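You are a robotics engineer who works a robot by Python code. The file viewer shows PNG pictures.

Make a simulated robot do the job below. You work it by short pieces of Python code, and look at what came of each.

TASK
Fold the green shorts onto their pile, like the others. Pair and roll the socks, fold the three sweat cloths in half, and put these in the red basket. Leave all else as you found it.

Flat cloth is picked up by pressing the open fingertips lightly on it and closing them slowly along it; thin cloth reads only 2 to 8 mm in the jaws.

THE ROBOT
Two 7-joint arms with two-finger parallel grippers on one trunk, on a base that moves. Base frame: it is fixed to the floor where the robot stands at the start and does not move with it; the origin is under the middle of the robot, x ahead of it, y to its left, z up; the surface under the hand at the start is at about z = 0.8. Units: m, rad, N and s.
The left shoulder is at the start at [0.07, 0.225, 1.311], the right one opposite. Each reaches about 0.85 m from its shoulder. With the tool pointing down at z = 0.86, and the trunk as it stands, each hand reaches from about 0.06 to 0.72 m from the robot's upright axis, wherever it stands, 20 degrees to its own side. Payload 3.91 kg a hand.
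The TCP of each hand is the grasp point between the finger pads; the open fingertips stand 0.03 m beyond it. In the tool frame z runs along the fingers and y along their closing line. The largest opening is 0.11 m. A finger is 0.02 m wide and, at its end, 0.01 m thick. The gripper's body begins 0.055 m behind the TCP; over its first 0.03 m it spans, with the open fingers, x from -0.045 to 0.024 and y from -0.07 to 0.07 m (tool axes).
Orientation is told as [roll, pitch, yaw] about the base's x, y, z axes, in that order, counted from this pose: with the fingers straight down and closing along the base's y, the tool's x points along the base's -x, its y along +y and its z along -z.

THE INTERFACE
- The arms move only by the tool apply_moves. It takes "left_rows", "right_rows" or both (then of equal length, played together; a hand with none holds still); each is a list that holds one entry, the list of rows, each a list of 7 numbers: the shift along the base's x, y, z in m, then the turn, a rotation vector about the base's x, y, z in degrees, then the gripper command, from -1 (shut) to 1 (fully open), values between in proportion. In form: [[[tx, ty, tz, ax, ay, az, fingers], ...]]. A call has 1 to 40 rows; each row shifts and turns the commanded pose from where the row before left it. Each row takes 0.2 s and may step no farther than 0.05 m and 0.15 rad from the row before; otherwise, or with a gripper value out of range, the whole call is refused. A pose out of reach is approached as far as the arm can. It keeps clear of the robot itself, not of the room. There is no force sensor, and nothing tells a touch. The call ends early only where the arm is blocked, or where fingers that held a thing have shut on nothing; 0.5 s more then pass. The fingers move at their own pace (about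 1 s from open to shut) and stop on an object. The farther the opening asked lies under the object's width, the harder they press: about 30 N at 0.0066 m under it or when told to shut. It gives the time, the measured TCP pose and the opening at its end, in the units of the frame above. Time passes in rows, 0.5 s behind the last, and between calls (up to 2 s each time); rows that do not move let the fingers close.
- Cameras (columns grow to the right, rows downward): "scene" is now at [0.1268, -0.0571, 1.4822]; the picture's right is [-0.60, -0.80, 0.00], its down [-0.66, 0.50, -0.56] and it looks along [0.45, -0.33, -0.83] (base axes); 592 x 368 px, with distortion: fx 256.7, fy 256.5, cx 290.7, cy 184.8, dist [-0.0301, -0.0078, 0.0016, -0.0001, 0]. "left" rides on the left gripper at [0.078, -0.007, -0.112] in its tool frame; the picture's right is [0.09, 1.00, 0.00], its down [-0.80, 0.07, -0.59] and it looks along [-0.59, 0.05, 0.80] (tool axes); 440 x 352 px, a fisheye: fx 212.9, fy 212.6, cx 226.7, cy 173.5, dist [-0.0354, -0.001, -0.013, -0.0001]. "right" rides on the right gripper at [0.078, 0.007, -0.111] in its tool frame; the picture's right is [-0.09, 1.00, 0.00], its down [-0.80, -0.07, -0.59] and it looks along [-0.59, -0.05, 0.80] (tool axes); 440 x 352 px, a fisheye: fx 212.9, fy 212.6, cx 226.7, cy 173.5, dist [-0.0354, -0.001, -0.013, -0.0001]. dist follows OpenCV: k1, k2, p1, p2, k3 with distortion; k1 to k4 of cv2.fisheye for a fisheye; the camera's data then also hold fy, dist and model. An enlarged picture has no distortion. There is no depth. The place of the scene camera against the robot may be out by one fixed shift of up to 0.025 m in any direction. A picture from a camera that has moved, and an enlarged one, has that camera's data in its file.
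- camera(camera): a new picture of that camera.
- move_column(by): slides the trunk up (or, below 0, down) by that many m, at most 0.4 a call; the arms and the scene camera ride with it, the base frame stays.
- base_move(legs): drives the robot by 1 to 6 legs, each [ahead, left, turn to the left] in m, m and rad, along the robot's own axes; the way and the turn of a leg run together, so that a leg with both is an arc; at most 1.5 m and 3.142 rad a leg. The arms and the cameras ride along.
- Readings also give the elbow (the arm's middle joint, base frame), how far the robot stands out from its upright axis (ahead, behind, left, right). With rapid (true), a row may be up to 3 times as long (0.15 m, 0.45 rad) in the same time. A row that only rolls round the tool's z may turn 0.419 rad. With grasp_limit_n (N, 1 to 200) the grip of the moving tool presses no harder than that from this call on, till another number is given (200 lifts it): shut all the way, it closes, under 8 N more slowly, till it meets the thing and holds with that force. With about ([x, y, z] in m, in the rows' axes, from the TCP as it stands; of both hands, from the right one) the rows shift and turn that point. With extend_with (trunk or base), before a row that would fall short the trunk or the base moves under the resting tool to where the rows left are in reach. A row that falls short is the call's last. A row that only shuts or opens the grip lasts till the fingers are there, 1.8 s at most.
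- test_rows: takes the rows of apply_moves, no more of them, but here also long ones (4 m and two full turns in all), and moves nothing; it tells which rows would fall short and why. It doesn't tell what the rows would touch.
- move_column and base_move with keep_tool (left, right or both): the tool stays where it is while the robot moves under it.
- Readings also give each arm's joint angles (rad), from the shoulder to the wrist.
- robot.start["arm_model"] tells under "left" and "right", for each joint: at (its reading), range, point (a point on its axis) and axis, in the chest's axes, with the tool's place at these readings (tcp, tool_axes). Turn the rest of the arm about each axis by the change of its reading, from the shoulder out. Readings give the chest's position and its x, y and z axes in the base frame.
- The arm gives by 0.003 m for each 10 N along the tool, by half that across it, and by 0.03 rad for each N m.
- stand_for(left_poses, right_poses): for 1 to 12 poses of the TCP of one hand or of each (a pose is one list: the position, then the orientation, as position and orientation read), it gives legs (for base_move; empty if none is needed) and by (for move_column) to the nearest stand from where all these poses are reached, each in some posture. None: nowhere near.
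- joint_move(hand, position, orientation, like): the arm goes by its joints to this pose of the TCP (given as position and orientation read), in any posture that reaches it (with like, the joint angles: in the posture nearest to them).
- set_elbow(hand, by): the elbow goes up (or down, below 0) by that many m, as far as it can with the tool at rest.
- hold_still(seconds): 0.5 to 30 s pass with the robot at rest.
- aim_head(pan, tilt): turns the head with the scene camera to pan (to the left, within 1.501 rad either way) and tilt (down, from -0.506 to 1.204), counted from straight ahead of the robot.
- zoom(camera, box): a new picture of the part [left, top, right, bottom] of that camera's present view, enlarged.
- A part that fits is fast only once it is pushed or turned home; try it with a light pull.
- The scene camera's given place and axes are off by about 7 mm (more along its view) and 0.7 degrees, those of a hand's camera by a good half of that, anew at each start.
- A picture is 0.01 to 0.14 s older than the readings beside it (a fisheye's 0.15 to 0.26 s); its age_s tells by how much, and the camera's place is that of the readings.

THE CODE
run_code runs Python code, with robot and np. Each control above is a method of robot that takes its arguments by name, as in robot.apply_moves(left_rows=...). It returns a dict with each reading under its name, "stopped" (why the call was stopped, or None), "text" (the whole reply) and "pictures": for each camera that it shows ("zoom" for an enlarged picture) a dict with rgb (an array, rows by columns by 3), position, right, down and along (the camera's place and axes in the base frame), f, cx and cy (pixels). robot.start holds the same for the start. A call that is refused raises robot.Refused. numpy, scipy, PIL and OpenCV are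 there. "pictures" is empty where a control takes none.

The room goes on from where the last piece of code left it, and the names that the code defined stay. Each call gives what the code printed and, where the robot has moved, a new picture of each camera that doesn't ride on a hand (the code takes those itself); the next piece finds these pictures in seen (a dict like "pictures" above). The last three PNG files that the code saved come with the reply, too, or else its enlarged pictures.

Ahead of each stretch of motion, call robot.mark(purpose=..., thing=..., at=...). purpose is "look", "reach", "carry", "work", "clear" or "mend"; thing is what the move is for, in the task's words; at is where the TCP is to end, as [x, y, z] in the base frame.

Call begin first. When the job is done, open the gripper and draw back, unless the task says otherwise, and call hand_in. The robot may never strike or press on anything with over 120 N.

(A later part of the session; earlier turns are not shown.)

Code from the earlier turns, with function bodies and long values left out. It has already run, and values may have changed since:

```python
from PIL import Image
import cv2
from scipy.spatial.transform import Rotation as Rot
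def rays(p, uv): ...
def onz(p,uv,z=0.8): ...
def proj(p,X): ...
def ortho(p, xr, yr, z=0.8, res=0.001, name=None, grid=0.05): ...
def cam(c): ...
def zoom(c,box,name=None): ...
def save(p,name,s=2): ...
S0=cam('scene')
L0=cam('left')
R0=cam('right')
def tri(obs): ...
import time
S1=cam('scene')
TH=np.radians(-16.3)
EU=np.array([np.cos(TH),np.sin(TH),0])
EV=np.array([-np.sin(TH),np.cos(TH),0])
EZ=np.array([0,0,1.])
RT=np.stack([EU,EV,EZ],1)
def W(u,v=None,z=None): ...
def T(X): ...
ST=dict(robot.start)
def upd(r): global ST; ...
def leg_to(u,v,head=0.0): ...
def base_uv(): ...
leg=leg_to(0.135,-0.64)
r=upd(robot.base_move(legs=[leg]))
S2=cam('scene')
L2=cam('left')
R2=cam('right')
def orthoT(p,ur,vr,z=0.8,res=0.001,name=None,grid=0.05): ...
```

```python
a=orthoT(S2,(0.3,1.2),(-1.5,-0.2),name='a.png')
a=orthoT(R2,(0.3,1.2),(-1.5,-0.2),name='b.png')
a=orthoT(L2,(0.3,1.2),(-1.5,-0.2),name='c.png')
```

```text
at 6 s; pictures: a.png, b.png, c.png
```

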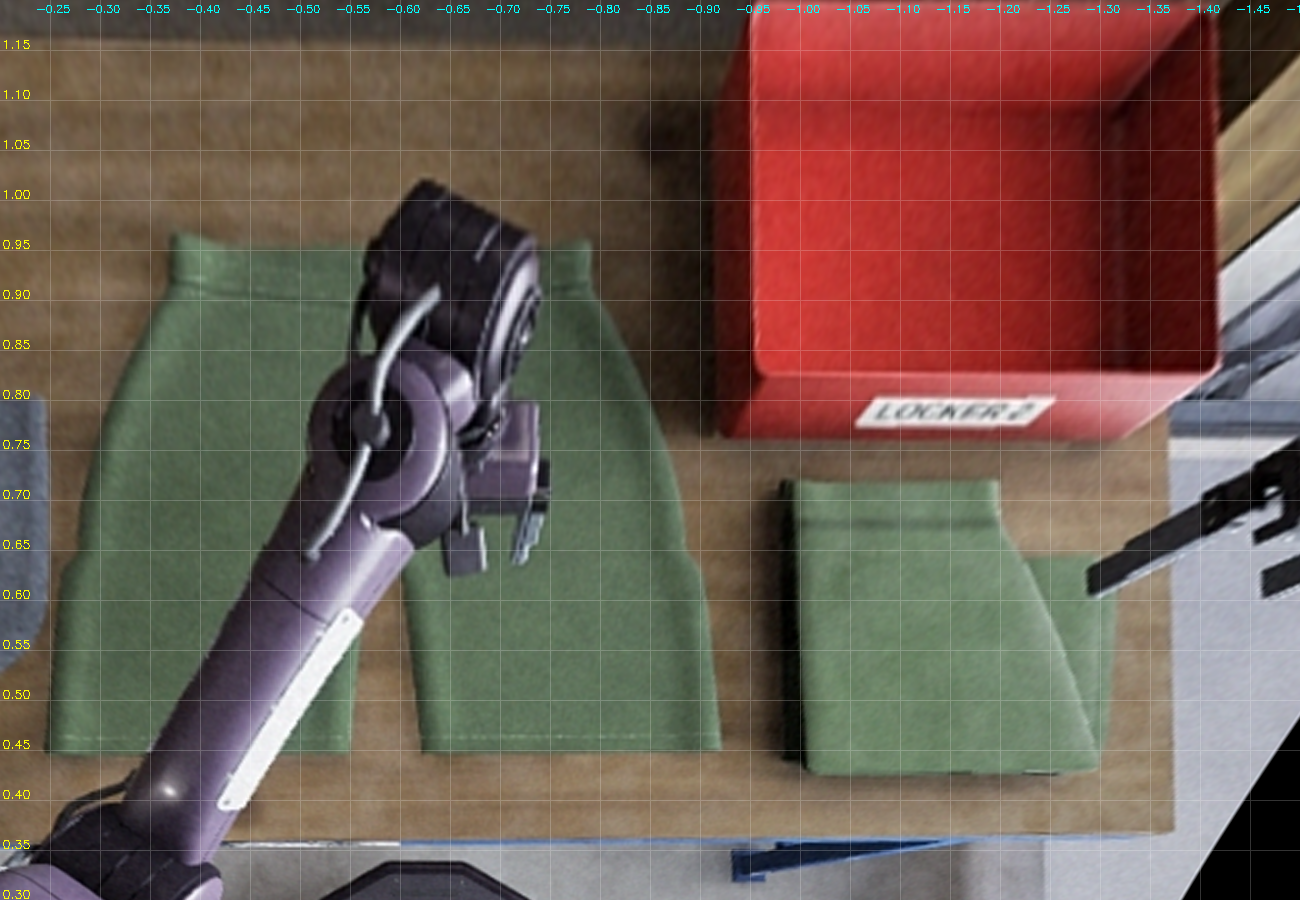

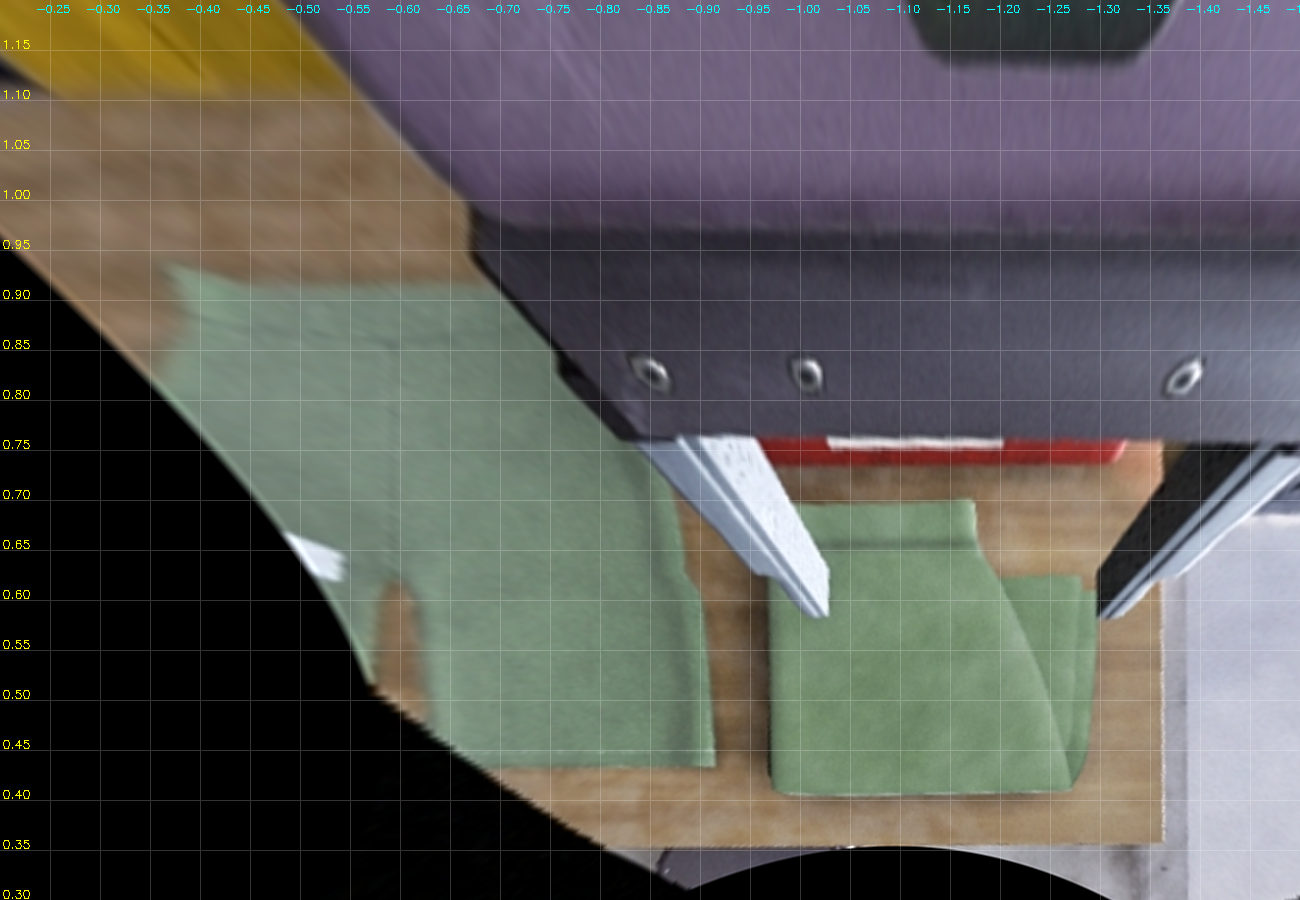

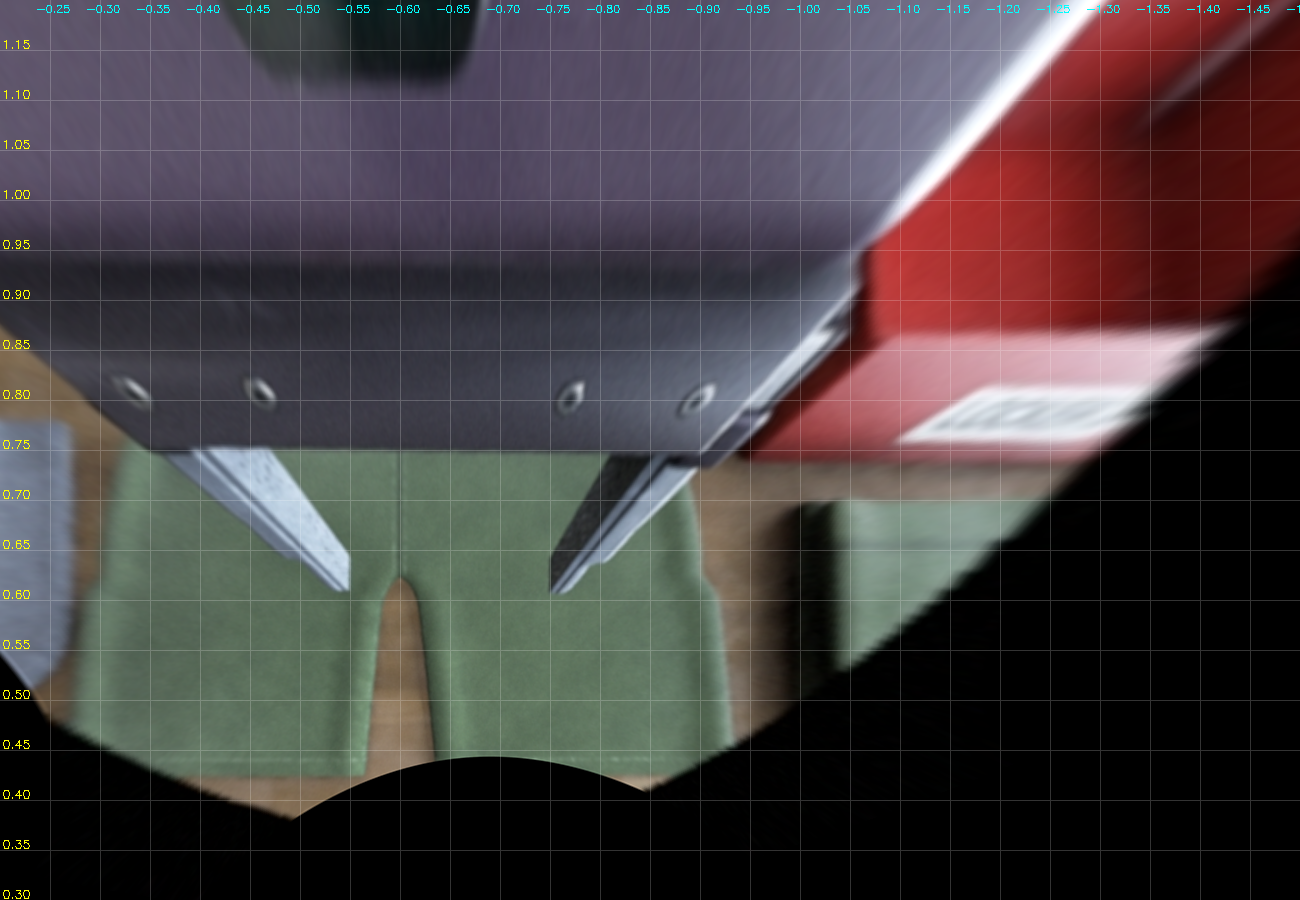

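```python
imgs={'S0':S0,'S1':S1,'S2':S2,'L0':L0,'R0':R0,'L2':L2,'R2':R2}
feats={'yNR':T([0.397,0.045,0])[:2],'yNL':T([0.477,0.31,0])[:2],'toe1':T([0.44,-0.03,0])[:2],'toe2':T([0.40,-0.19,0])[:2],
'knot1':T([0.545,-0.33,0])[:2],'knot2':T([0.235,-0.555,0])[:2],'hemLL':(0.428,-0.27),'hemLR':(0.425,-0.56),'hemRL':(0.43,-0.63),'hemRR':(0.432,-0.92),'crotch':(0.62,-0.598),'tabR':(0.357,-1.363),'cuff2':(0.78,-0.24),'bask':(0.738,-0.93)}
def crop(p,c,h=0.06,res=0.0015,z=0.803):
    return orthoT(p,(c[0]-h,c[0]+h),(c[1]-h,c[1]+h),z=z,res=res,grid=0)[:80,:80]
rows=[]
for n,p in imgs.items():
    row=[]
    for f,c in feats.items():
        im=crop(p,c).copy(); cv2.putText(im,n+' '+f,(1,9),0,0.3,(255,255,255),1); im[40,38:43]=(255,0,0); im[38:43,40]=(255,0,0)
        row.append(np.pad(im,((1,1),(1,1),(0,0))))
    rows.append(np.hstack(row))
Image.fromarray(np.vstack(rows)).resize((int(82*14*1.3),int(82*7*1.3)),Image.LANCZOS).save('m.png')
```

```text
at 6 s; pictures: m.png
```

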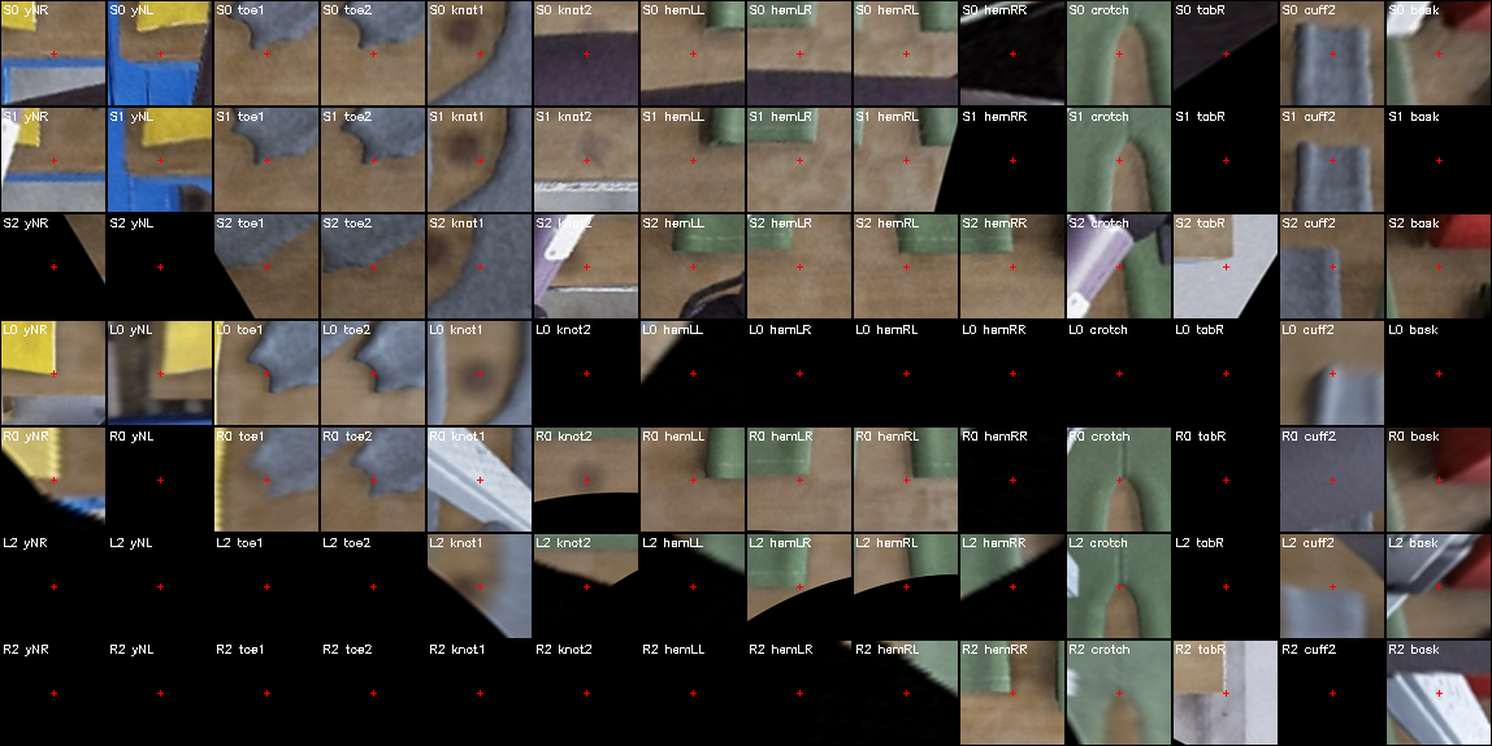

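```python
# approximate image-wise positions (du,dv in px of the montage) refined by eye below
obs0={
('S0','yNR'):(36,30),('S0','yNL'):(137,30),('S0','toe1'):(252,50),('S0','toe2'):(360,51),('S0','knot1'):(459,30),('S0','hemLL'):(713,30),('S0','hemLR'):(816,27),('S0','hemRL'):(933,29),('S0','crotch'):(1129,25),
('S1','yNR'):(39,146),('S1','yNL'):(143,146),('S1','toe1'):(256,164),('S1','toe2'):(363,165),('S1','knot1'):(463,149),('S1','knot2'):(592,148),('S1','hemLL'):(711,145),('S1','hemLR'):(816,143),('S1','hemRL'):(921,145),('S1','crotch'):(1132,141),
('S2','toe2'):(327,272),('S2','knot1'):(432,252),('S2','hemLL'):(673,251),('S2','hemLR'):(791,251),('S2','hemRL'):(899,251),('S2','hemRR'):(1013,251),('S2','tabR'):(1233,258),
('L0','yNR'):(56,375),('L0','yNL'):(161,374),('L0','toe1'):(271,392),('L0','toe2'):(378,393),('L0','knot1'):(479,378),
('R0','toe2'):(376,496),('R0','knot2'):(586,477),('R0','hemLL'):(706,477),('R0','hemLR'):(810,475),('R0','hemRL'):(914,477),('R0','crotch'):(1123,482),
('L2','hemLR'):(805,587),('L2','crotch'):(1121,586),
('R2','hemRR'):(1009,692),('R2','tabR'):(1225,692)}
fn=list(feats); inn=list(imgs)
OB=[]
for (n,f),(px,py) in obs0.items():
    cx=(fn.index(f)*82+41.5)*1.3; cy=(inn.index(n)*82+41.5)*1.3
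    c=feats[f]; u=c[0]-(py+0.5-cy)*0.0015/1.3; v=c[1]-(px+0.5-cx)*0.0015/1.3
    OB.append([n,f,proj(imgs[n],W(u,v,0.803))[0]])
tiles=[]
for n,f,uv in OB:
    M=np.array([[7,0,70-7*uv[0]],[0,7,70-7*uv[1]]])
    t=cv2.warpAffine(imgs[n]['rgb'],M,(140,140),flags=cv2.INTER_CUBIC); cv2.circle(t,(70,70),2,(255,0,0),-1); cv2.putText(t,n+' '+f,(1,12),0,0.4,(255,255,255),1); tiles.append(t)
while len(tiles)%9: tiles.append(np.zeros((140,140,3),np.uint8))
Image.fromarray(np.vstack([np.hstack(tiles[i:i+9]) for i in range(0,len(tiles),9)])).save('m.png')
# fingertips as seen by the scene camera
def toolR(o): return Rot.from_euler('xyz',o).as_matrix()@np.diag([-1,1,-1.])
def tool_pts(side,st,pts):
    return np.array(st[side+'_position'])+np.array(pts)@toolR(st[side+'_orientation']).T
def tipcorners(w): return [[sx*0.01,sy*(w/2+d),0.03] for sy in(-1,1) for sx in(-1,1) for d in(0,0.01)]
def overlay(p,X,name=None,s=1):
    im=cv2.resize(p['rgb'],None,fx=s,fy=s,interpolation=cv2.INTER_CUBIC)
    for uv in proj(p,X): cv2.circle(im,(int(round((uv[0]+.5)*s-.5)),int(round((uv[1]+.5)*s-.5))),2,(255,0,0),-1)
    if name: Image.fromarray(im).save(name)
    return im
ZL2=zoom('scene',[280,185,350,235]); ZR2=zoom('scene',[490,180,592,245])
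a=overlay(ZL2,tool_pts('left',ST,tipcorners(0.11))); b=overlay(ZR2,tool_pts('right',ST,tipcorners(0.11)))
Image.fromarray(np.hstack([a,b])).save('t.png')
a=overlay(L2,tool_pts('left',ST,tipcorners(0.11)),s=3)[300:600,300:1100]; b=overlay(R2,tool_pts('right',ST,tipcorners(0.11)),s=3)[300:600,300:1100]
Image.fromarray(np.vstack([a,b])).save('t2.png')
```

```text
at 6 s; pictures: m.png, t.png, t2.png
```

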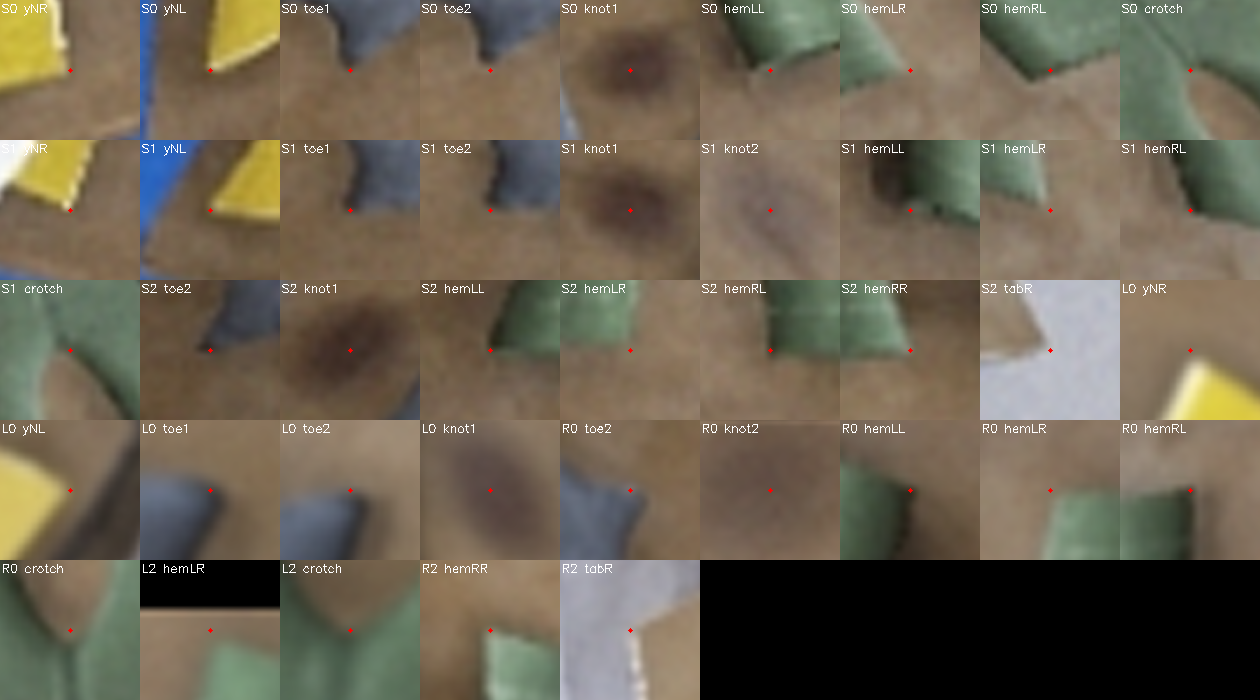

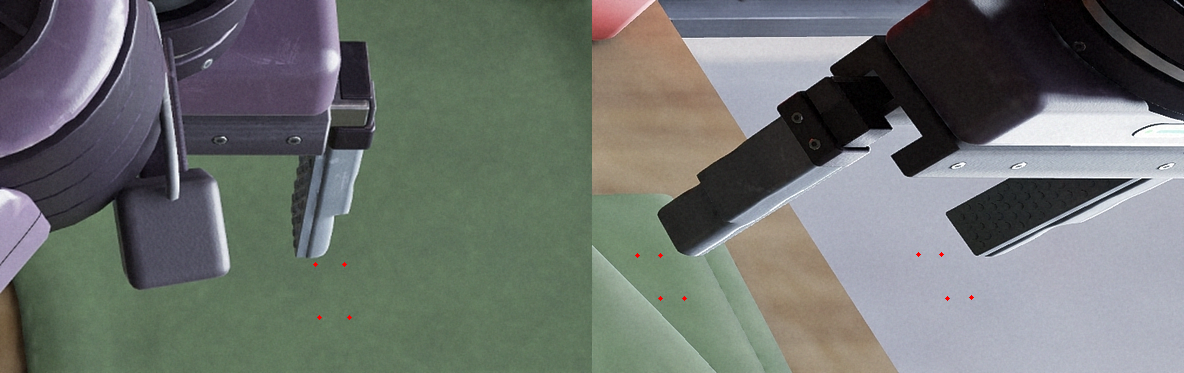

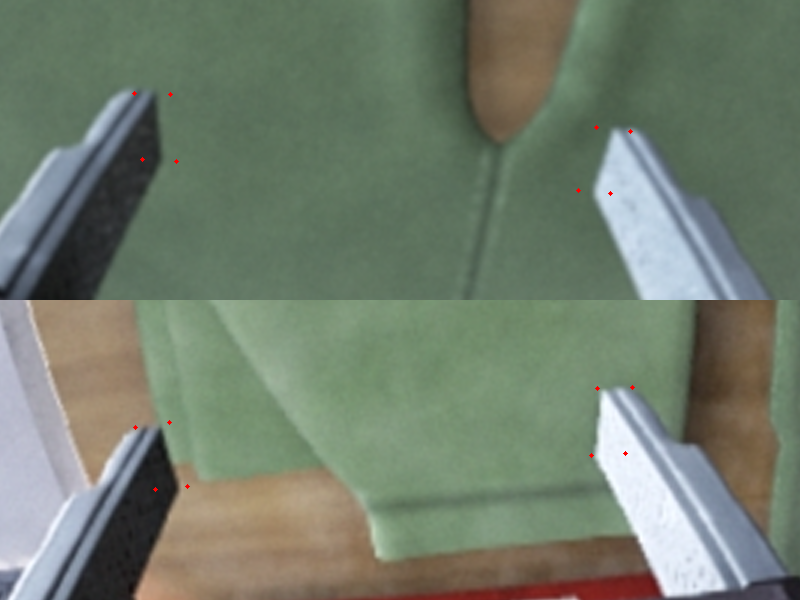

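```python
from scipy.optimize import least_squares
corr={('S0','yNR'):(-2,5),('S0','yNL'):(-2,1),('S0','toe1'):(0,-2),('S0','toe2'):(0,-4),('S0','knot1'):(0,-3),('S0','hemLL'):(-8,2),('S0','hemLR'):(-6,0),('S0','hemRL'):(-18,10),('S0','crotch'):(-4,-6),
('S1','yNR'):(0,1),('S1','yNL'):(0,0),('S1','toe1'):(0,2),('S1','toe2'):(0,0),('S1','knot1'):(0,0),('S1','knot2'):(0,0),('S1','hemLL'):(-4,-2),('S1','hemLR'):(-2,-4),('S1','hemRL'):(4,2),('S1','crotch'):(-6,-5),
('S2','toe2'):(-6,0),('S2','knot1'):(0,-2),('S2','hemLL'):(0,0),('S2','hemLR'):(0,-2),('S2','hemRL'):(0,3),('S2','hemRR'):(0,3),('S2','tabR'):(-2,2),
('L0','yNR'):(5,8),('L0','yNL'):(0,0),('L0','toe1'):(12,0),('L0','toe2'):(14,3),('L0','knot1'):(6,0),('R0','toe2'):(16,2),('R0','knot2'):(0,0),('R0','hemLL'):(2,2),('R0','hemLR'):(3,0),('R0','hemRL'):(2,-4),('R0','crotch'):(-3,12),('L2','hemLR'):(3,10),('L2','crotch'):(-2,8),('R2','hemRR'):(-3,2),('R2','tabR'):(0,0)}
OB2=[(n,f,uv+np.array(corr[(n,f)])/7) for n,f,uv in OB]
head={'S0':0.0,'S1':0.0,'S2':-0.292}
def fix(p,kind,P,h):
    q=dict(p); A=np.stack([p['right'],p['down'],p['along']],1)
    o={'S':0,'L':6,'R':12}[kind]
    pos=p['position']+A@P[o:o+3]
    if kind=='S': pos=pos+Rot.from_euler('z',h).apply(P[18:21])
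    A=A@Rot.from_rotvec(P[o+3:o+6]).as_matrix()
    q['position']=pos; q['right'],q['down'],q['along']=A.T
    return q
KN=[(ZL2,'S',tool_pts('left',ST,[[.01,-.055,.03]])[0],(297,257),3),(ZL2,'S',tool_pts('left',ST,[[-.01,-.055,.03]])[0],(291,207),4),
(ZR2,'S',tool_pts('right',ST,[[.01,-.055,.03]])[0],(385,256),2),(ZR2,'S',tool_pts('right',ST,[[-.01,-.055,.03]])[0],(354,213),2),
(ZR2,'S',tool_pts('right',ST,[[.01,.064,.03]])[0],(90,254),4),(ZR2,'S',tool_pts('right',ST,[[-.01,.064,.03]])[0],(64,212),4)]
for p,k,s,L in((L2,'L','left',[(156,92),(161,160),(611,129),(594,191)]),(R2,'R','right',[(161,126),(178,188),(601,90),(597,155)])):
    for t,uv in zip([[.01,-.055,.03],[-.01,-.055,.03],[.01,.055,.03],[-.01,.055,.03]],L):
        KN.append((p,k,tool_pts(s,ST,[t])[0],(np.array(uv)+300.5)/3-.5,1))
F=sorted({f for n,f,uv in OB2})
fz={f:(0 if f in('knot1','knot2','tabR') else 0.003) for f in F}
def res(x):
    P=x[:21]; zt=x[21]; X=x[22:22+3*len(F)].reshape(-1,3); od=x[-3:]
    r=[]
    for n,f,uv in OB2:
        Y=X[F.index(f)].copy()
        if n[1]=='2': Y=Rot.from_euler('z',od[2]).apply(Y-[-.05,-.64,0])+[-.05+od[0],-.64+od[1],0]
        r+=list((proj(fix(imgs[n],n[0],P,head.get(n,0)),Y)[0]-uv)/(1.5 if f=='knot2' else 0.7))
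    for p,k,Y,uv,s in KN: r+=list((proj(fix(p,k,P,-0.292),Y)[0]-uv)/s)
    r+=[(X[i,2]-zt-fz[f])/0.002 for i,f in enumerate(F)]
    r+=list(P[0:3]/0.005)+list(P[3:6]/0.008)+list(P[6:9]/.003)+list(P[9:12]/.005)+list(P[12:15]/.003)+list(P[15:18]/.005)+list(P[18:21]/.015)+list(od/[.002,.002,.002])
    return np.array(r)
x0=np.concatenate([np.zeros(21),[0.8],np.concatenate([W(feats[f][0],feats[f][1],0.8) for f in F]),np.zeros(3)])
sol=least_squares(res,x0,loss='soft_l1',x_scale=0.01)
CP=sol.x[:21]; print(CP.reshape(-1,3)); print('zt',sol.x[21],'od',sol.x[-3:], np.sqrt(np.mean(sol.fun**2)))
print(np.sqrt(np.diag(np.linalg.inv(sol.jac.T@sol.jac)))[21])
for i,f in enumerate(F): print(f,T(sol.x[22+3*i:25+3*i]))
print(sol.fun[:2*len(OB2)+2*len(KN)].round(1))
```

```text
[[ 0.0035  0.0011  0.0013]
 [ 0.0021  0.0138 -0.0062]
 [-0.0001 -0.0012  0.011 ]
 [ 0.0014  0.0001 -0.0027]
 [ 0.0004 -0.0012  0.0045]
 [-0.0004  0.0007  0.0005]
 [-0.0045  0.0019 -0.035 ]]
zt 0.7986175977458061 od [ 0.0006  0.0006 -0.0009] 0.660466414556802
0.0015370899726100124
crotch [ 0.6232 -0.6015  0.8005]
hemLL [ 0.4319 -0.2857  0.804 ]
hemLR [ 0.4327 -0.5687  0.8007]
hemRL [ 0.4338 -0.6351  0.8023]
hemRR [ 0.4361 -0.9189  0.802 ]
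knot1 [ 0.6095 -0.1512  0.7989]
knot2 [ 0.3855 -0.466   0.7987]
tabR [ 0.3598 -1.3618  0.7977]
toe1 [0.4116 0.0923 0.8013]
toe2 [ 0.4182 -0.0662  0.8007]
yNL [0.3739 0.4154 0.8026]
yNR [0.3717 0.1519 0.8016]
[-0.1 -0.1 -0.1  0.  -0.6 -0.1 -0.2 -0.1  1.7  0.4 -1.6 -0.3  1.1  0.2
 -0.3 -0.1  1.6  0.7 -0.1  0.1 -0.4 -0.2 -0.7 -0.3 -0.1 -0.1  0.5 -0.2
 -0.4 -0.3 -0.6 -0.8 -0.1  0.4 -0.4 -0.1  0.   0.9  0.1  0.4 -0.2  0.4
  1.1  0.3  1.2 -0.7  0.3  0.3 -0.1  0.4  0.6 -0.9 -0.  -0.  -0.6 -0.3
 -0.4 -0.3 -0.2 -0.1  0.8  0.5  0.2  0.3 -0.3 -0.3 -0.1 -1.2  0.2  0.3
 -0.2 -0.  -0.1  0.8  0.6 -0.1  0.3  0.3 -0.1  0.3  0.3 -0.4 -0.8  0.4
  0.  -0.7 -0.   0.2 -0.3 -0.4  0.7  0.5  1.  -0.1  0.  -0.7  0.6  0.5
  0.  -0.8 -1.1  0.9  0.1 -0.7  0.8  0.3 -0.1 -0.5 -0.8  0.8]
at 6 s; pictures: none, as the robot has not moved
```

```python
ZT=0.7986
KIND={'scene':'S','left':'L','right':'R'}
def cal(p,c): return fix(p,KIND[c],CP,ST['robot x, y, heading'][2])
def cam(c): return cal(robot.camera(camera=c)['pictures'][c],c)
def zoom(c,box,name=None):
    p=cal(robot.zoom(camera=c,box=[float(b) for b in box])['pictures']['zoom'],c)
    if name: Image.fromarray(p['rgb']).save(name)
    return p
def uvz(p,uv,z=None): return T(onz(p,uv,ZT+0.003 if z is None else z))
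def triT(obs):
    X,e=tri(obs); return T(X),e
S=cam('scene');Rr=cam('right');Lc=cam('left')
Zp=zoom('scene',[385,185,555,300]); Zr=zoom('right',[110,10,350,200])
for nm,a,b in [('waistR',(260,32),(211,369)),('nearR',(520,322),(99,181)),('nearL',(172,331),(366,146)),('legR',(392,96),(141,341))]:
    print(nm,triT([(Zp,a),(Zr,b)]))
orthoT(S,(0.3,1.2),(-1.45,-0.15),z=ZT+0.004,name='a.png')
orthoT(Zp,(0.35,0.8),(-1.4,-0.9),z=0.84,name='b.png',res=0.0007)
AM=robot.start['arm_model']
def fk(side,q,full=False):
    m=AM[side]; R=np.eye(3); t=np.zeros(3); pts=[];axs=[]
    for i in range(7):
        a=R@np.array(m['axis'][i]); a/=np.linalg.norm(a); p=R@np.array(m['point'][i])+t
        pts.append(p);axs.append(a)
        Ri=Rot.from_rotvec(a*(q[i]-m['at'][i])).as_matrix()
        R=Ri@R; t=Ri@(t-p)+p
    P=R@np.array(m['tcp'])+t; Rt=R@np.array(m['tool_axes']).T
    return (P,Rt,np.array(pts),np.array(axs)) if full else (P,Rt)
for s in('left','right'):
    P,R_,pts,axs=fk(s,np.zeros(7),True); print(s,P,'\n',pts,'\n',axs.round(2),'\n',R_.round(2))
```

```text
waistR (array([ 0.6773, -1.1672,  0.8257]), [0.0007, 0.0007])
nearR (array([ 0.4138, -1.2588,  0.8253]), [0.0002, 0.0002])
nearL (array([ 0.4112, -0.9902,  0.8234]), [0.0012, 0.0012])
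legR (array([ 0.6163, -1.2725,  0.8139]), [0.0014, 0.0014])
left [ 0.0684  0.2259 -0.8502] 
 [[ 0.0658  0.1579  0.0001]
 [ 0.0658  0.2279 -0.0001]
 [ 0.0661  0.2278 -0.0901]
 [ 0.0868  0.2272 -0.3   ]
 [ 0.0677  0.2266 -0.5851]
 [ 0.0679  0.2264 -0.6602]
 [ 0.068   0.2262 -0.7152]] 
 [[ 0. -1.  0.]
 [ 1. -0.  0.]
 [-0.  0.  1.]
 [ 0. -1.  0.]
 [ 1.  0.  0.]
 [ 0. -1.  0.]
 [-0.  0.  1.]] 
 [[-1. -0.  0.]
 [-0.  1. -0.]
 [-0. -0. -1.]]
right [ 0.0685 -0.2243 -0.8491] 
 [[ 0.0658 -0.1521  0.0007]
 [ 0.0658 -0.2221  0.0009]
 [ 0.0661 -0.2223 -0.0891]
 [ 0.0868 -0.2228 -0.299 ]
 [ 0.0676 -0.2235 -0.584 ]
 [ 0.0679 -0.2237 -0.6591]
 [ 0.0681 -0.2238 -0.7141]] 
 [[ 0. -1.  0.]
 [-1.  0. -0.]
 [ 0. -0. -1.]
 [-0. -1.  0.]
 [-1.  0. -0.]
 [-0. -1.  0.]
 [ 0. -0. -1.]] 
 [[-1.  0.  0.]
 [ 0.  1. -0.]
 [-0. -0. -1.]]
at 6 s; pictures: a.png, b.png
```

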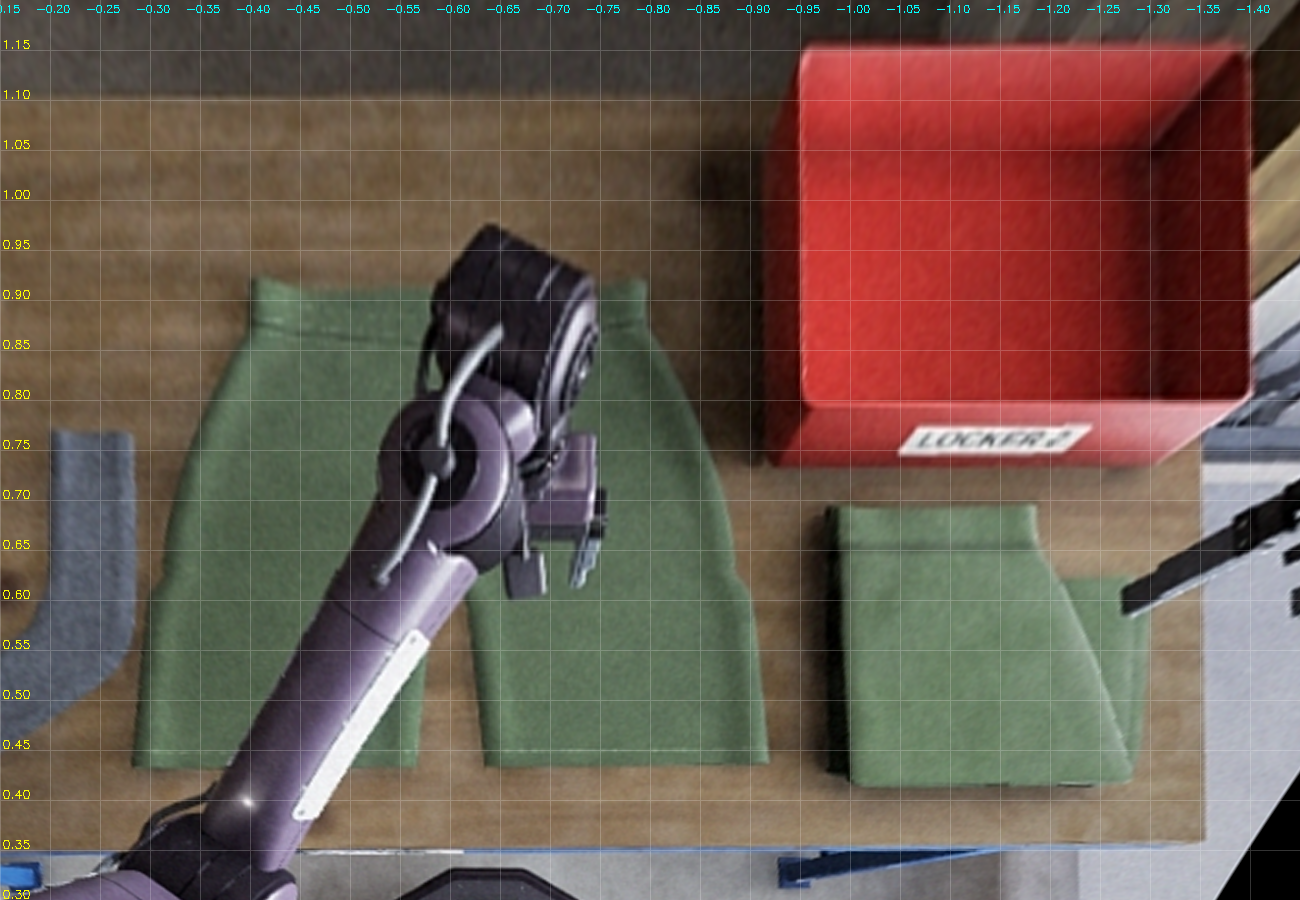

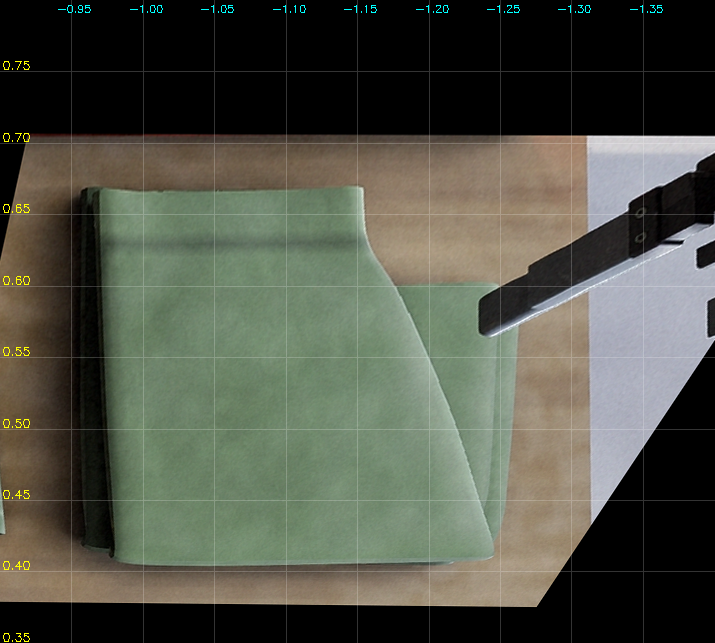

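```python
print(base_uv())
Z1=zoom('right',[250,0,440,120],'z1.png')
Z2=zoom('left',[120,0,340,60],'z2.png')
print(Z1['f'],Z1['cx'],Z1['cy'],Z1['along'],Z2['f'],Z2['along'])
```

```text
(array([ 0.1299, -0.6315]), np.float64(-0.4303676178200365))
216.5 -24.5 464.2 [ 0.5507 -0.2177 -0.8059] 252.7 [ 0.5787 -0.1187 -0.8068]
at 6 s; pictures: z1.png, z2.png
```

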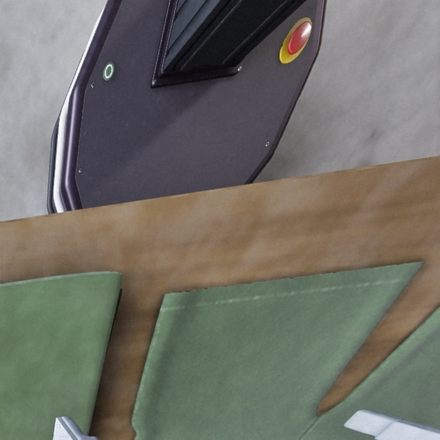

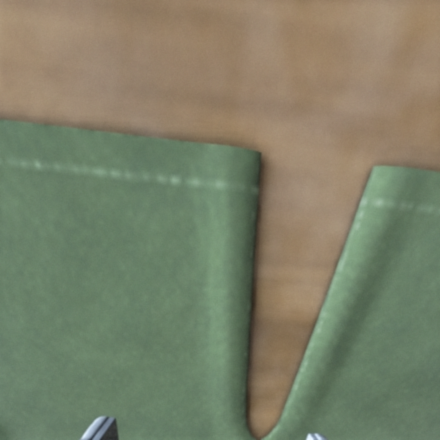

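```python
b=np.array([*base_uv()[0],0])
for z in(0.15,0.2,0.25,0.3): print(z,(uvz(Z1,[(152,87),(238,75),(57,130),(280,130),(75,210)],z)-b)[:,:2].round(3).tolist())
RNG={s:np.array(AM[s]['range']) for s in('left','right')}
RD=np.diag([-1,1,-1.])
def ori(yaw=0,pitch=0,roll=0):
    # table-frame tool rotation; pitch>0: fingers point forward(+u); roll>0: fingers point left(+v); then yaw (deg)
    return (Rot.from_euler('z',yaw,degrees=True)*Rot.from_euler('y',-pitch,degrees=True)*Rot.from_euler('x',roll,degrees=True)).as_matrix()@RD
def to_chest(P,R_,stand):
    u,v,h,zc=stand; A=Rot.from_euler('z',h,degrees=True).as_matrix()
    return (np.array(P)-[u,v,zc])@A-[0.003,-0.003,0],A.T@R_
def ik(side,P,R_,q0,iters=60,qn=None):
    q=np.array(q0,float); lo,hi=RNG[side][:,0]+0.04,RNG[side][:,1]-0.04
    for it in range(iters):
        p,r_,pts,axs=fk(side,q,True)
        e=np.concatenate([P-p,0.25*Rot.from_matrix(R_@r_.T).as_rotvec()])
        if np.linalg.norm(e)<3e-4 and it>3: break
        J=np.vstack([np.cross(axs,p-pts).T,0.25*axs.T])
        w=np.ones(7)
        for k in range(2):
            Jw=J*w; Jp=Jw.T@np.linalg.inv(Jw@Jw.T+3e-4*np.eye(6)); dq=Jp@e
            if qn is not None and it<iters-15: dq+=w*((np.eye(7)-Jp@Jw)@(0.2*(qn-q)))
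            bad=((q>=hi-1e-6)&(dq>0))|((q<=lo+1e-6)&(dq<0))
            if not bad.any(): break
            w[bad]=0
        m=np.abs(dq).max(); dq*=min(1,0.3/max(m,1e-9))
        q=np.clip(q+dq,lo,hi)
    return q,np.linalg.norm(e)
def segd(a,b,c,d):
    s=np.linspace(0,1,9)[:,None]; A=a+(b-a)*s; B=c+(d-c)*s
    return np.linalg.norm(A[:,None]-B[None],axis=2).min()
def caps(side,q):
    p,r_,pts,axs=fk(side,q,True)
    return [(pts[1],pts[3],.055),(pts[3],pts[4],.05),(pts[4],pts[5],.055),(pts[5],p-r_[:,2]*0.09,.05),(p-r_[:,2]*.08+r_[:,1]*.05,p-r_[:,2]*.08-r_[:,1]*.05,.04),(p-r_[:,2]*.12+r_[:,0]*.08,p-r_[:,2]*.12+r_[:,0]*.04,.025)]
def clear(ql,qr):
    return min(segd(a,b,c,d)-r1-r2 for a,b,r1 in caps('left',ql) for c,d,r2 in caps('right',qr))
t=time.time()
for s in('left','right'):
    P,R_=to_chest([0.45,-0.3,0.83] if s=='right' else [0.87,-0.42,0.83],ori(0,0 if s=='right' else 20),(0.18,-0.55,-20,1.3))
    print(ik(s,P,R_,[0.6,0.8,-0.6,1.2,0,-1.0,0] if s=='left' else [0.6,0.8,-0.6,1.2,0,-1.0,0]))
print(time.time()-t)
print(robot.test_rows(left_rows=[[[0.1,0,0,0,0,0,1],[0.3,0,0,0,0,0,1]]])['text'])
```

```text
0.15 [[-0.094, -0.035], [-0.091, 0.167], [-0.054, -0.26], [0.002, 0.326], [0.094, -0.189]]
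0.2 [[-0.074, -0.059], [-0.071, 0.133], [-0.036, -0.273], [0.017, 0.283], [0.105, -0.205]]
0.25 [[-0.054, -0.083], [-0.051, 0.098], [-0.018, -0.286], [0.032, 0.24], [0.115, -0.222]]
0.3 [[-0.035, -0.108], [-0.032, 0.063], [-0.0, -0.299], [0.047, 0.198], [0.125, -0.238]]
(array([ 0.3455,  0.1915,  0.1206,  1.1993, -0.2026, -1.2202,  0.3949]), np.float64(3.59537147875818e-05))
(array([ 0.0683, -0.3614, -1.4082,  1.2349,  0.102 , -1.4724,  0.9693]), np.float64(0.05995812063472401))
0.0367436408996582
left hand would fall short: row 1, 2 (row 1: the arm would meet the robot's body; short by 0.078 m and 0.0 rad; no clear posture reaches the last pose from here; it does with the base 0.2 m ahead and 0.0 to the left; with extend_with the robot looks for a place from which the rows are in reach)
at 6 s; pictures: scene
```

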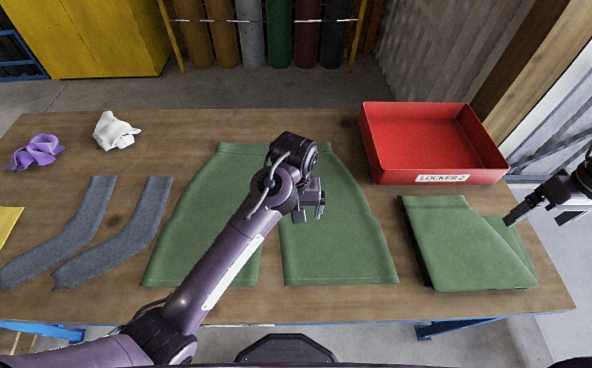

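```python
Z0={s:fk(s,np.zeros(7),True) for s in('left','right')}
def rotb(a,th):
    K=np.array([[0,-a[2],a[1]],[a[2],0,-a[0]],[-a[1],a[0],0]])
    return np.eye(3)+np.sin(th)[:,None,None]*K+(1-np.cos(th))[:,None,None]*(K@K)
def fkb(side,Q):
    P0,R0_,p0,a0=Z0[side]; n=len(Q); R=np.tile(np.eye(3),(n,1,1)); t=np.zeros((n,3)); pts=np.zeros((n,7,3)); axs=np.zeros((n,7,3))
    for i in range(7):
        pts[:,i]=R@p0[i]+t; axs[:,i]=R@a0[i]
        Ri=rotb(a0[i],Q[:,i]); t=t+R@p0[i]; R=R@Ri; t=t-R@p0[i]
    return R@P0+t,R@R0_,pts,axs
def ikb(side,P,R_,Q,iters=40,mg=0.08):
    lo,hi=RNG[side][:,0]+mg,RNG[side][:,1]-mg; Q=np.clip(Q.copy(),lo,hi)
    for it in range(iters):
        p,r_,pts,axs=fkb(side,Q)
        e=np.concatenate([P-p,0.25*Rot.from_matrix(R_@r_.transpose(0,2,1)).as_rotvec()],1)
        J=np.concatenate([np.cross(axs,p[:,None]-pts),0.25*axs],2).transpose(0,2,1)
        w=np.ones((len(Q),7))
        for k in range(2):
            Jw=J*w[:,None]; dq=(Jw.transpose(0,2,1)@np.linalg.solve(Jw@Jw.transpose(0,2,1)+3e-4*np.eye(6),e[...,None]))[...,0]
            w[((Q>=hi-1e-6)&(dq>0))|((Q<=lo+1e-6)&(dq<0))]=0
        dq*=np.minimum(1,0.4/(np.abs(dq).max(1)+1e-9))[:,None]
        Q=np.clip(Q+dq,lo,hi)
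    return Q,np.linalg.norm(e,axis=1)
def spheres(side,Q):
    p,r_,pts,axs=fkb(side,Q); z=r_[:,:,2]; y=r_[:,:,1]; x=r_[:,:,0]
    L=[pts[:,1]+(pts[:,3]-pts[:,1])*s for s in(.4,.6,.8,1)]+[pts[:,3]+(pts[:,4]-pts[:,3])*s for s in(.2,.4,.6,.8,1)]+[pts[:,5],p-z*.13,p-z*.08+y*.045,p-z*.08-y*.045,p-z*.12+x*.08,p]
    return np.stack(L,1),np.array([.05]*4+[.045]*4+[.055,.055,.045,.04,.04,.025,.03])
def boxd(X,lo,hi): return np.linalg.norm(np.maximum(np.maximum(np.array(lo)-X,X-np.array(hi)),0),axis=-1)
def bodyclear(side,Q):
    X,r=spheres(side,Q)
    return (np.minimum(boxd(X,[-.06,-.14,-.18],[.14,.14,.25]),boxd(X,[-.22,-.09,-1.2],[-.04,.09,.1]))-r).min(1)
def pairclear(QL,QR):
    A,ra=spheres('left',QL); B,rb=spheres('right',QR)
    return (np.linalg.norm(A[:,None,:,None]-B[None,:,None,:],axis=-1)-ra[:,None]-rb[None]).min((2,3))
rs=np.random.default_rng(0)
SEED=np.array([0.5,0.9,-0.9,1.3,0,-0.6,0.5])+rs.uniform(-1,1,(24,7))*[0.8,0.9,1.0,0.6,0.5,0.8,1.0]
def sols(side,P,R_,stand,n=24):
    Pc,Rc=to_chest(P,R_,stand); Q,e=ikb(side,Pc,Rc,SEED[:n]); Q=Q[e<0.002]
    if len(Q)==0: return Q
    X,r=spheres(side,Q)
    return Q[(bodyclear(side,Q)>0.005)&((X[:,:9,2]+stand[3]).min(1)>0.9)]
def stand_now():
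    (u,v),h=base_uv(); return (u,v,h,ST['chest position'][2])
print(bodyclear('left',np.array([ST['left_joint angles']])))
def fold1(s):
    c,sn=np.cos(np.pi*s),np.sin(np.pi*s)
    return np.array([0.46,-0.601+0.29*c,0.83+0.22*sn]),np.array([0.885,-0.601+0.175*c,0.83+0.14*sn])
def score(stand,far,pitch=12):
    out=[]
    for s in(0,1,.25,.75,.5):
        N,Fp=fold1(s); near='right' if far=='left' else 'left'
        Q={far:sols(far,Fp,ori(0,pitch),stand,12)}
        if len(Q[far])==0: return -1
        Q[near]=sols(near,N,ori(),stand,12)
        if len(Q[near])==0: return -1
        out.append(pairclear(Q['left'],Q['right']).max())
    return min(out)
t=time.time(); R_=[]
for far,yaws,vs in(('left',(0,-15,-30,-45),(-0.45,-0.53,-0.6,-0.68)),('right',(0,15,30,45),(-0.53,-0.6,-0.68,-0.75))):
  for h in yaws:
    for v in vs:
      for u,zc in((0.2,1.31),(0.27,1.31),(0.27,1.38)):
        sc=score((u,v,h,zc),far)
        if sc>-1: R_.append((round(sc,3),far,h,u,v,zc))
for x in sorted(R_,reverse=True)[:25]: print(x)
print(time.time()-t)
```

```text
[0.0121]
3.09026837348938
at 6 s; pictures: none, as the robot has not moved
```

```python
q=np.array([ST['left_joint angles']]); print(fkb('left',q)[0],fk('left',q[0])[0])
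for stand,far in(((0.27,-0.6,-30,1.31),'left'),((0.27,-0.6,0,1.31),'left'),((0.27,-0.6,30,1.31),'right'),((0.2,-0.6,-15,1.25),'left')):
  print(stand,far)
  for s in(0,.25,.5,.75,1):
    N,Fp=fold1(s); near='right' if far=='left' else 'left'
    o=[]
    for side,P,R_ in((far,Fp,ori(0,12)),(near,N,ori())):
        Pc,Rc=to_chest(P,R_,stand); Q,e=ikb(side,Pc,Rc,SEED); ok=e<0.002
        o.append((side,int(ok.sum()),round(e.min(),3),round(bodyclear(side,Q[ok]).max(),3) if ok.any() else None))
    print(s,o)
```

```text
[[ 0.4372 -0.0127 -0.38  ]] [ 0.4372 -0.0127 -0.38  ]
(0.27, -0.6, -30, 1.31) left
0 [('left', 24, np.float64(0.0), np.float64(0.148)), ('right', 0, np.float64(0.08), None)]
0.25 [('left', 24, np.float64(0.0), np.float64(0.149)), ('right', 0, np.float64(0.041), None)]
0.5 [('left', 24, np.float64(0.0), np.float64(0.129)), ('right', 0, np.float64(0.073), None)]
0.75 [('left', 24, np.float64(0.0), np.float64(0.092)), ('right', 9, np.float64(0.0), np.float64(0.035))]
1 [('left', 24, np.float64(0.0), np.float64(0.06)), ('right', 24, np.float64(0.0), np.float64(0.114))]
(0.27, -0.6, 0, 1.31) left
0 [('left', 24, np.float64(0.0), np.float64(0.076)), ('right', 0, np.float64(0.042), None)]
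0.25 [('left', 24, np.float64(0.0), np.float64(0.077)), ('right', 0, np.float64(0.025), None)]
0.5 [('left', 24, np.float64(0.0), np.float64(0.041)), ('right', 0, np.float64(0.07), None)]
0.75 [('left', 0, np.float64(0.016), None), ('right', 0, np.float64(0.064), None)]
1 [('left', 0, np.float64(0.073), None), ('right', 23, np.float64(0.0), np.float64(0.135))]
(0.27, -0.6, 30, 1.31) right
0 [('right', 24, np.float64(0.0), np.float64(0.055)), ('left', 24, np.float64(0.0), np.float64(0.119))]
0.25 [('right', 24, np.float64(0.0), np.float64(0.087)), ('left', 9, np.float64(0.0), np.float64(0.035))]
0.5 [('right', 24, np.float64(0.0), np.float64(0.123)), ('left', 0, np.float64(0.074), None)]
0.75 [('right', 24, np.float64(0.0), np.float64(0.144)), ('left', 0, np.float64(0.041), None)]
1 [('right', 24, np.float64(0.0), np.float64(0.143)), ('left', 0, np.float64(0.08), None)]
(0.2, -0.6, -15, 1.25) left
0 [('left', 24, np.float64(0.0), np.float64(0.109)), ('right', 0, np.float64(0.086), None)]
0.25 [('left', 24, np.float64(0.0), np.float64(0.107)), ('right', 0, np.float64(0.064), None)]
0.5 [('left', 24, np.float64(0.0), np.float64(0.076)), ('right', 0, np.float64(0.086), None)]
0.75 [('left', 24, np.float64(0.0), np.float64(0.03)), ('right', 0, np.float64(0.004), None)]
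1 [('left', 0, np.float64(0.019), None), ('right', 24, np.float64(0.0), np.float64(0.13))]
at 6 s; pictures: none, as the robot has not moved
```

```python
Zl=zoom('scene',[400,300,520,360],'z1.png')
def score2(stand,ss,far='right',pitch=0):
    out=[]
    for s in ss:
        N,Fp=fold1(s); near='right' if far=='left' else 'left'
        Q={far:sols(far,Fp,ori(0,pitch),stand,12)}
        if len(Q[far])==0: return -1
        Q[near]=sols(near,N,ori(),stand,12)
        if len(Q[near])==0: return -1
        out.append(pairclear(Q['left'],Q['right']).max())
    return min(out)
for ss,vs,hs in(((0,.15,.3),(-0.45,-0.5,-0.55,-0.6,-0.65),(0,10,20)),((1,.85,.7),(-0.85,-0.9,-0.95,-1.0),(10,20,30,40))):
  R_=[]
  for h in hs:
    for v in vs:
      for u,zc in((0.18,1.31),(0.22,1.31),(0.26,1.31)):
        sc=score2((u,v,h,zc),ss,pitch=5)
        if sc>-1: R_.append((round(float(sc),3),h,u,v,zc))
  print(ss); print(*sorted(R_,reverse=True)[:22],sep='\n')
```

```text
(0, 0.15, 0.3)

(1, 0.85, 0.7)
(0.172, 40, 0.26, -1.0, 1.31)
(0.144, 30, 0.26, -1.0, 1.31)
(0.112, 30, 0.22, -0.95, 1.31)
(0.107, 40, 0.22, -1.0, 1.31)
(0.097, 40, 0.22, -0.95, 1.31)
(0.095, 40, 0.18, -0.95, 1.31)
(0.081, 40, 0.22, -0.9, 1.31)
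(0.077, 30, 0.18, -0.9, 1.31)
at 6 s; pictures: z1.png
```

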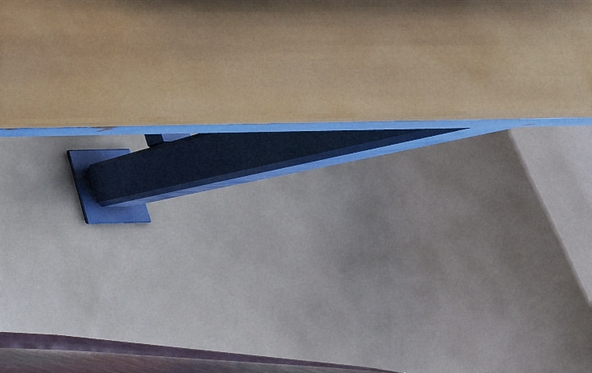

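```python
print('foot',uvz(Zl,[(67,150),(84,222),(150,222)],0.005), 'leg',uvz(Zl,[(101,205)],0.01))
def detail(stand,ss,pitch=5):
  print(stand)
  for s in ss:
    N,Fp=fold1(s); o=[];QQ={}
    for side,P,R_ in(('right',Fp,ori(0,pitch)),('left',N,ori())):
        Pc,Rc=to_chest(P,R_,stand); Q,e=ikb(side,Pc,Rc,SEED); ok=e<0.002; QQ[side]=Q[ok]
        o.append((side,int(ok.sum()),float(round(e.min(),3)),Q[e.argmin()].round(2).tolist() if not ok.any() else ''))
    print(s,o, pairclear(QQ['left'],QQ['right']).max() if len(QQ['left'])*len(QQ['right']) else None)
detail((0.26,-0.55,10,1.31),(0,.15,.3))
detail((0.22,-0.5,20,1.31),(0,.15,.3))
detail((0.24,-0.6,30,1.31),(0,.15,.3))
```

```text
foot [[ 0.429  -1.285   0.005 ]
 [ 0.3608 -1.2831  0.005 ]
 [ 0.36   -1.3545  0.005 ]] leg [[ 0.3759 -1.3041  0.01  ]]
(0.26, -0.55, 10, 1.31)
0 [('right', 0, 0.008, [0.98, -0.32, -0.34, 0.19, -0.14, -1.11, 0.76]), ('left', 24, 0.0, '')] None
0.15 [('right', 23, 0.0, ''), ('left', 14, 0.0, '')] 0.24159659238683295
0.3 [('right', 24, 0.0, ''), ('left', 0, 0.052, [-0.35, 0.32, -0.71, 2.43, 0.0, -1.93, 0.59])] None
(0.22, -0.5, 20, 1.31)
0 [('right', 24, 0.0, ''), ('left', 24, 0.0, '')] 0.24861667208319504
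0.15 [('right', 24, 0.0, ''), ('left', 22, 0.0, '')] 0.23268748263769512
0.3 [('right', 24, 0.0, ''), ('left', 0, 0.047, [-0.1, 0.28, -0.98, 2.33, 0.17, -1.93, 0.52])] None
(0.24, -0.6, 30, 1.31)
0 [('right', 24, 0.0, ''), ('left', 24, 0.0, '')] 0.27862993052026036
0.15 [('right', 24, 0.0, ''), ('left', 21, 0.0, '')] 0.2747603566011426
0.3 [('right', 24, 0.0, ''), ('left', 0, 0.005, [1.63, 0.35, -1.77, 2.25, -1.39, -0.06, 2.92])] None
at 6 s; pictures: none, as the robot has not moved
```

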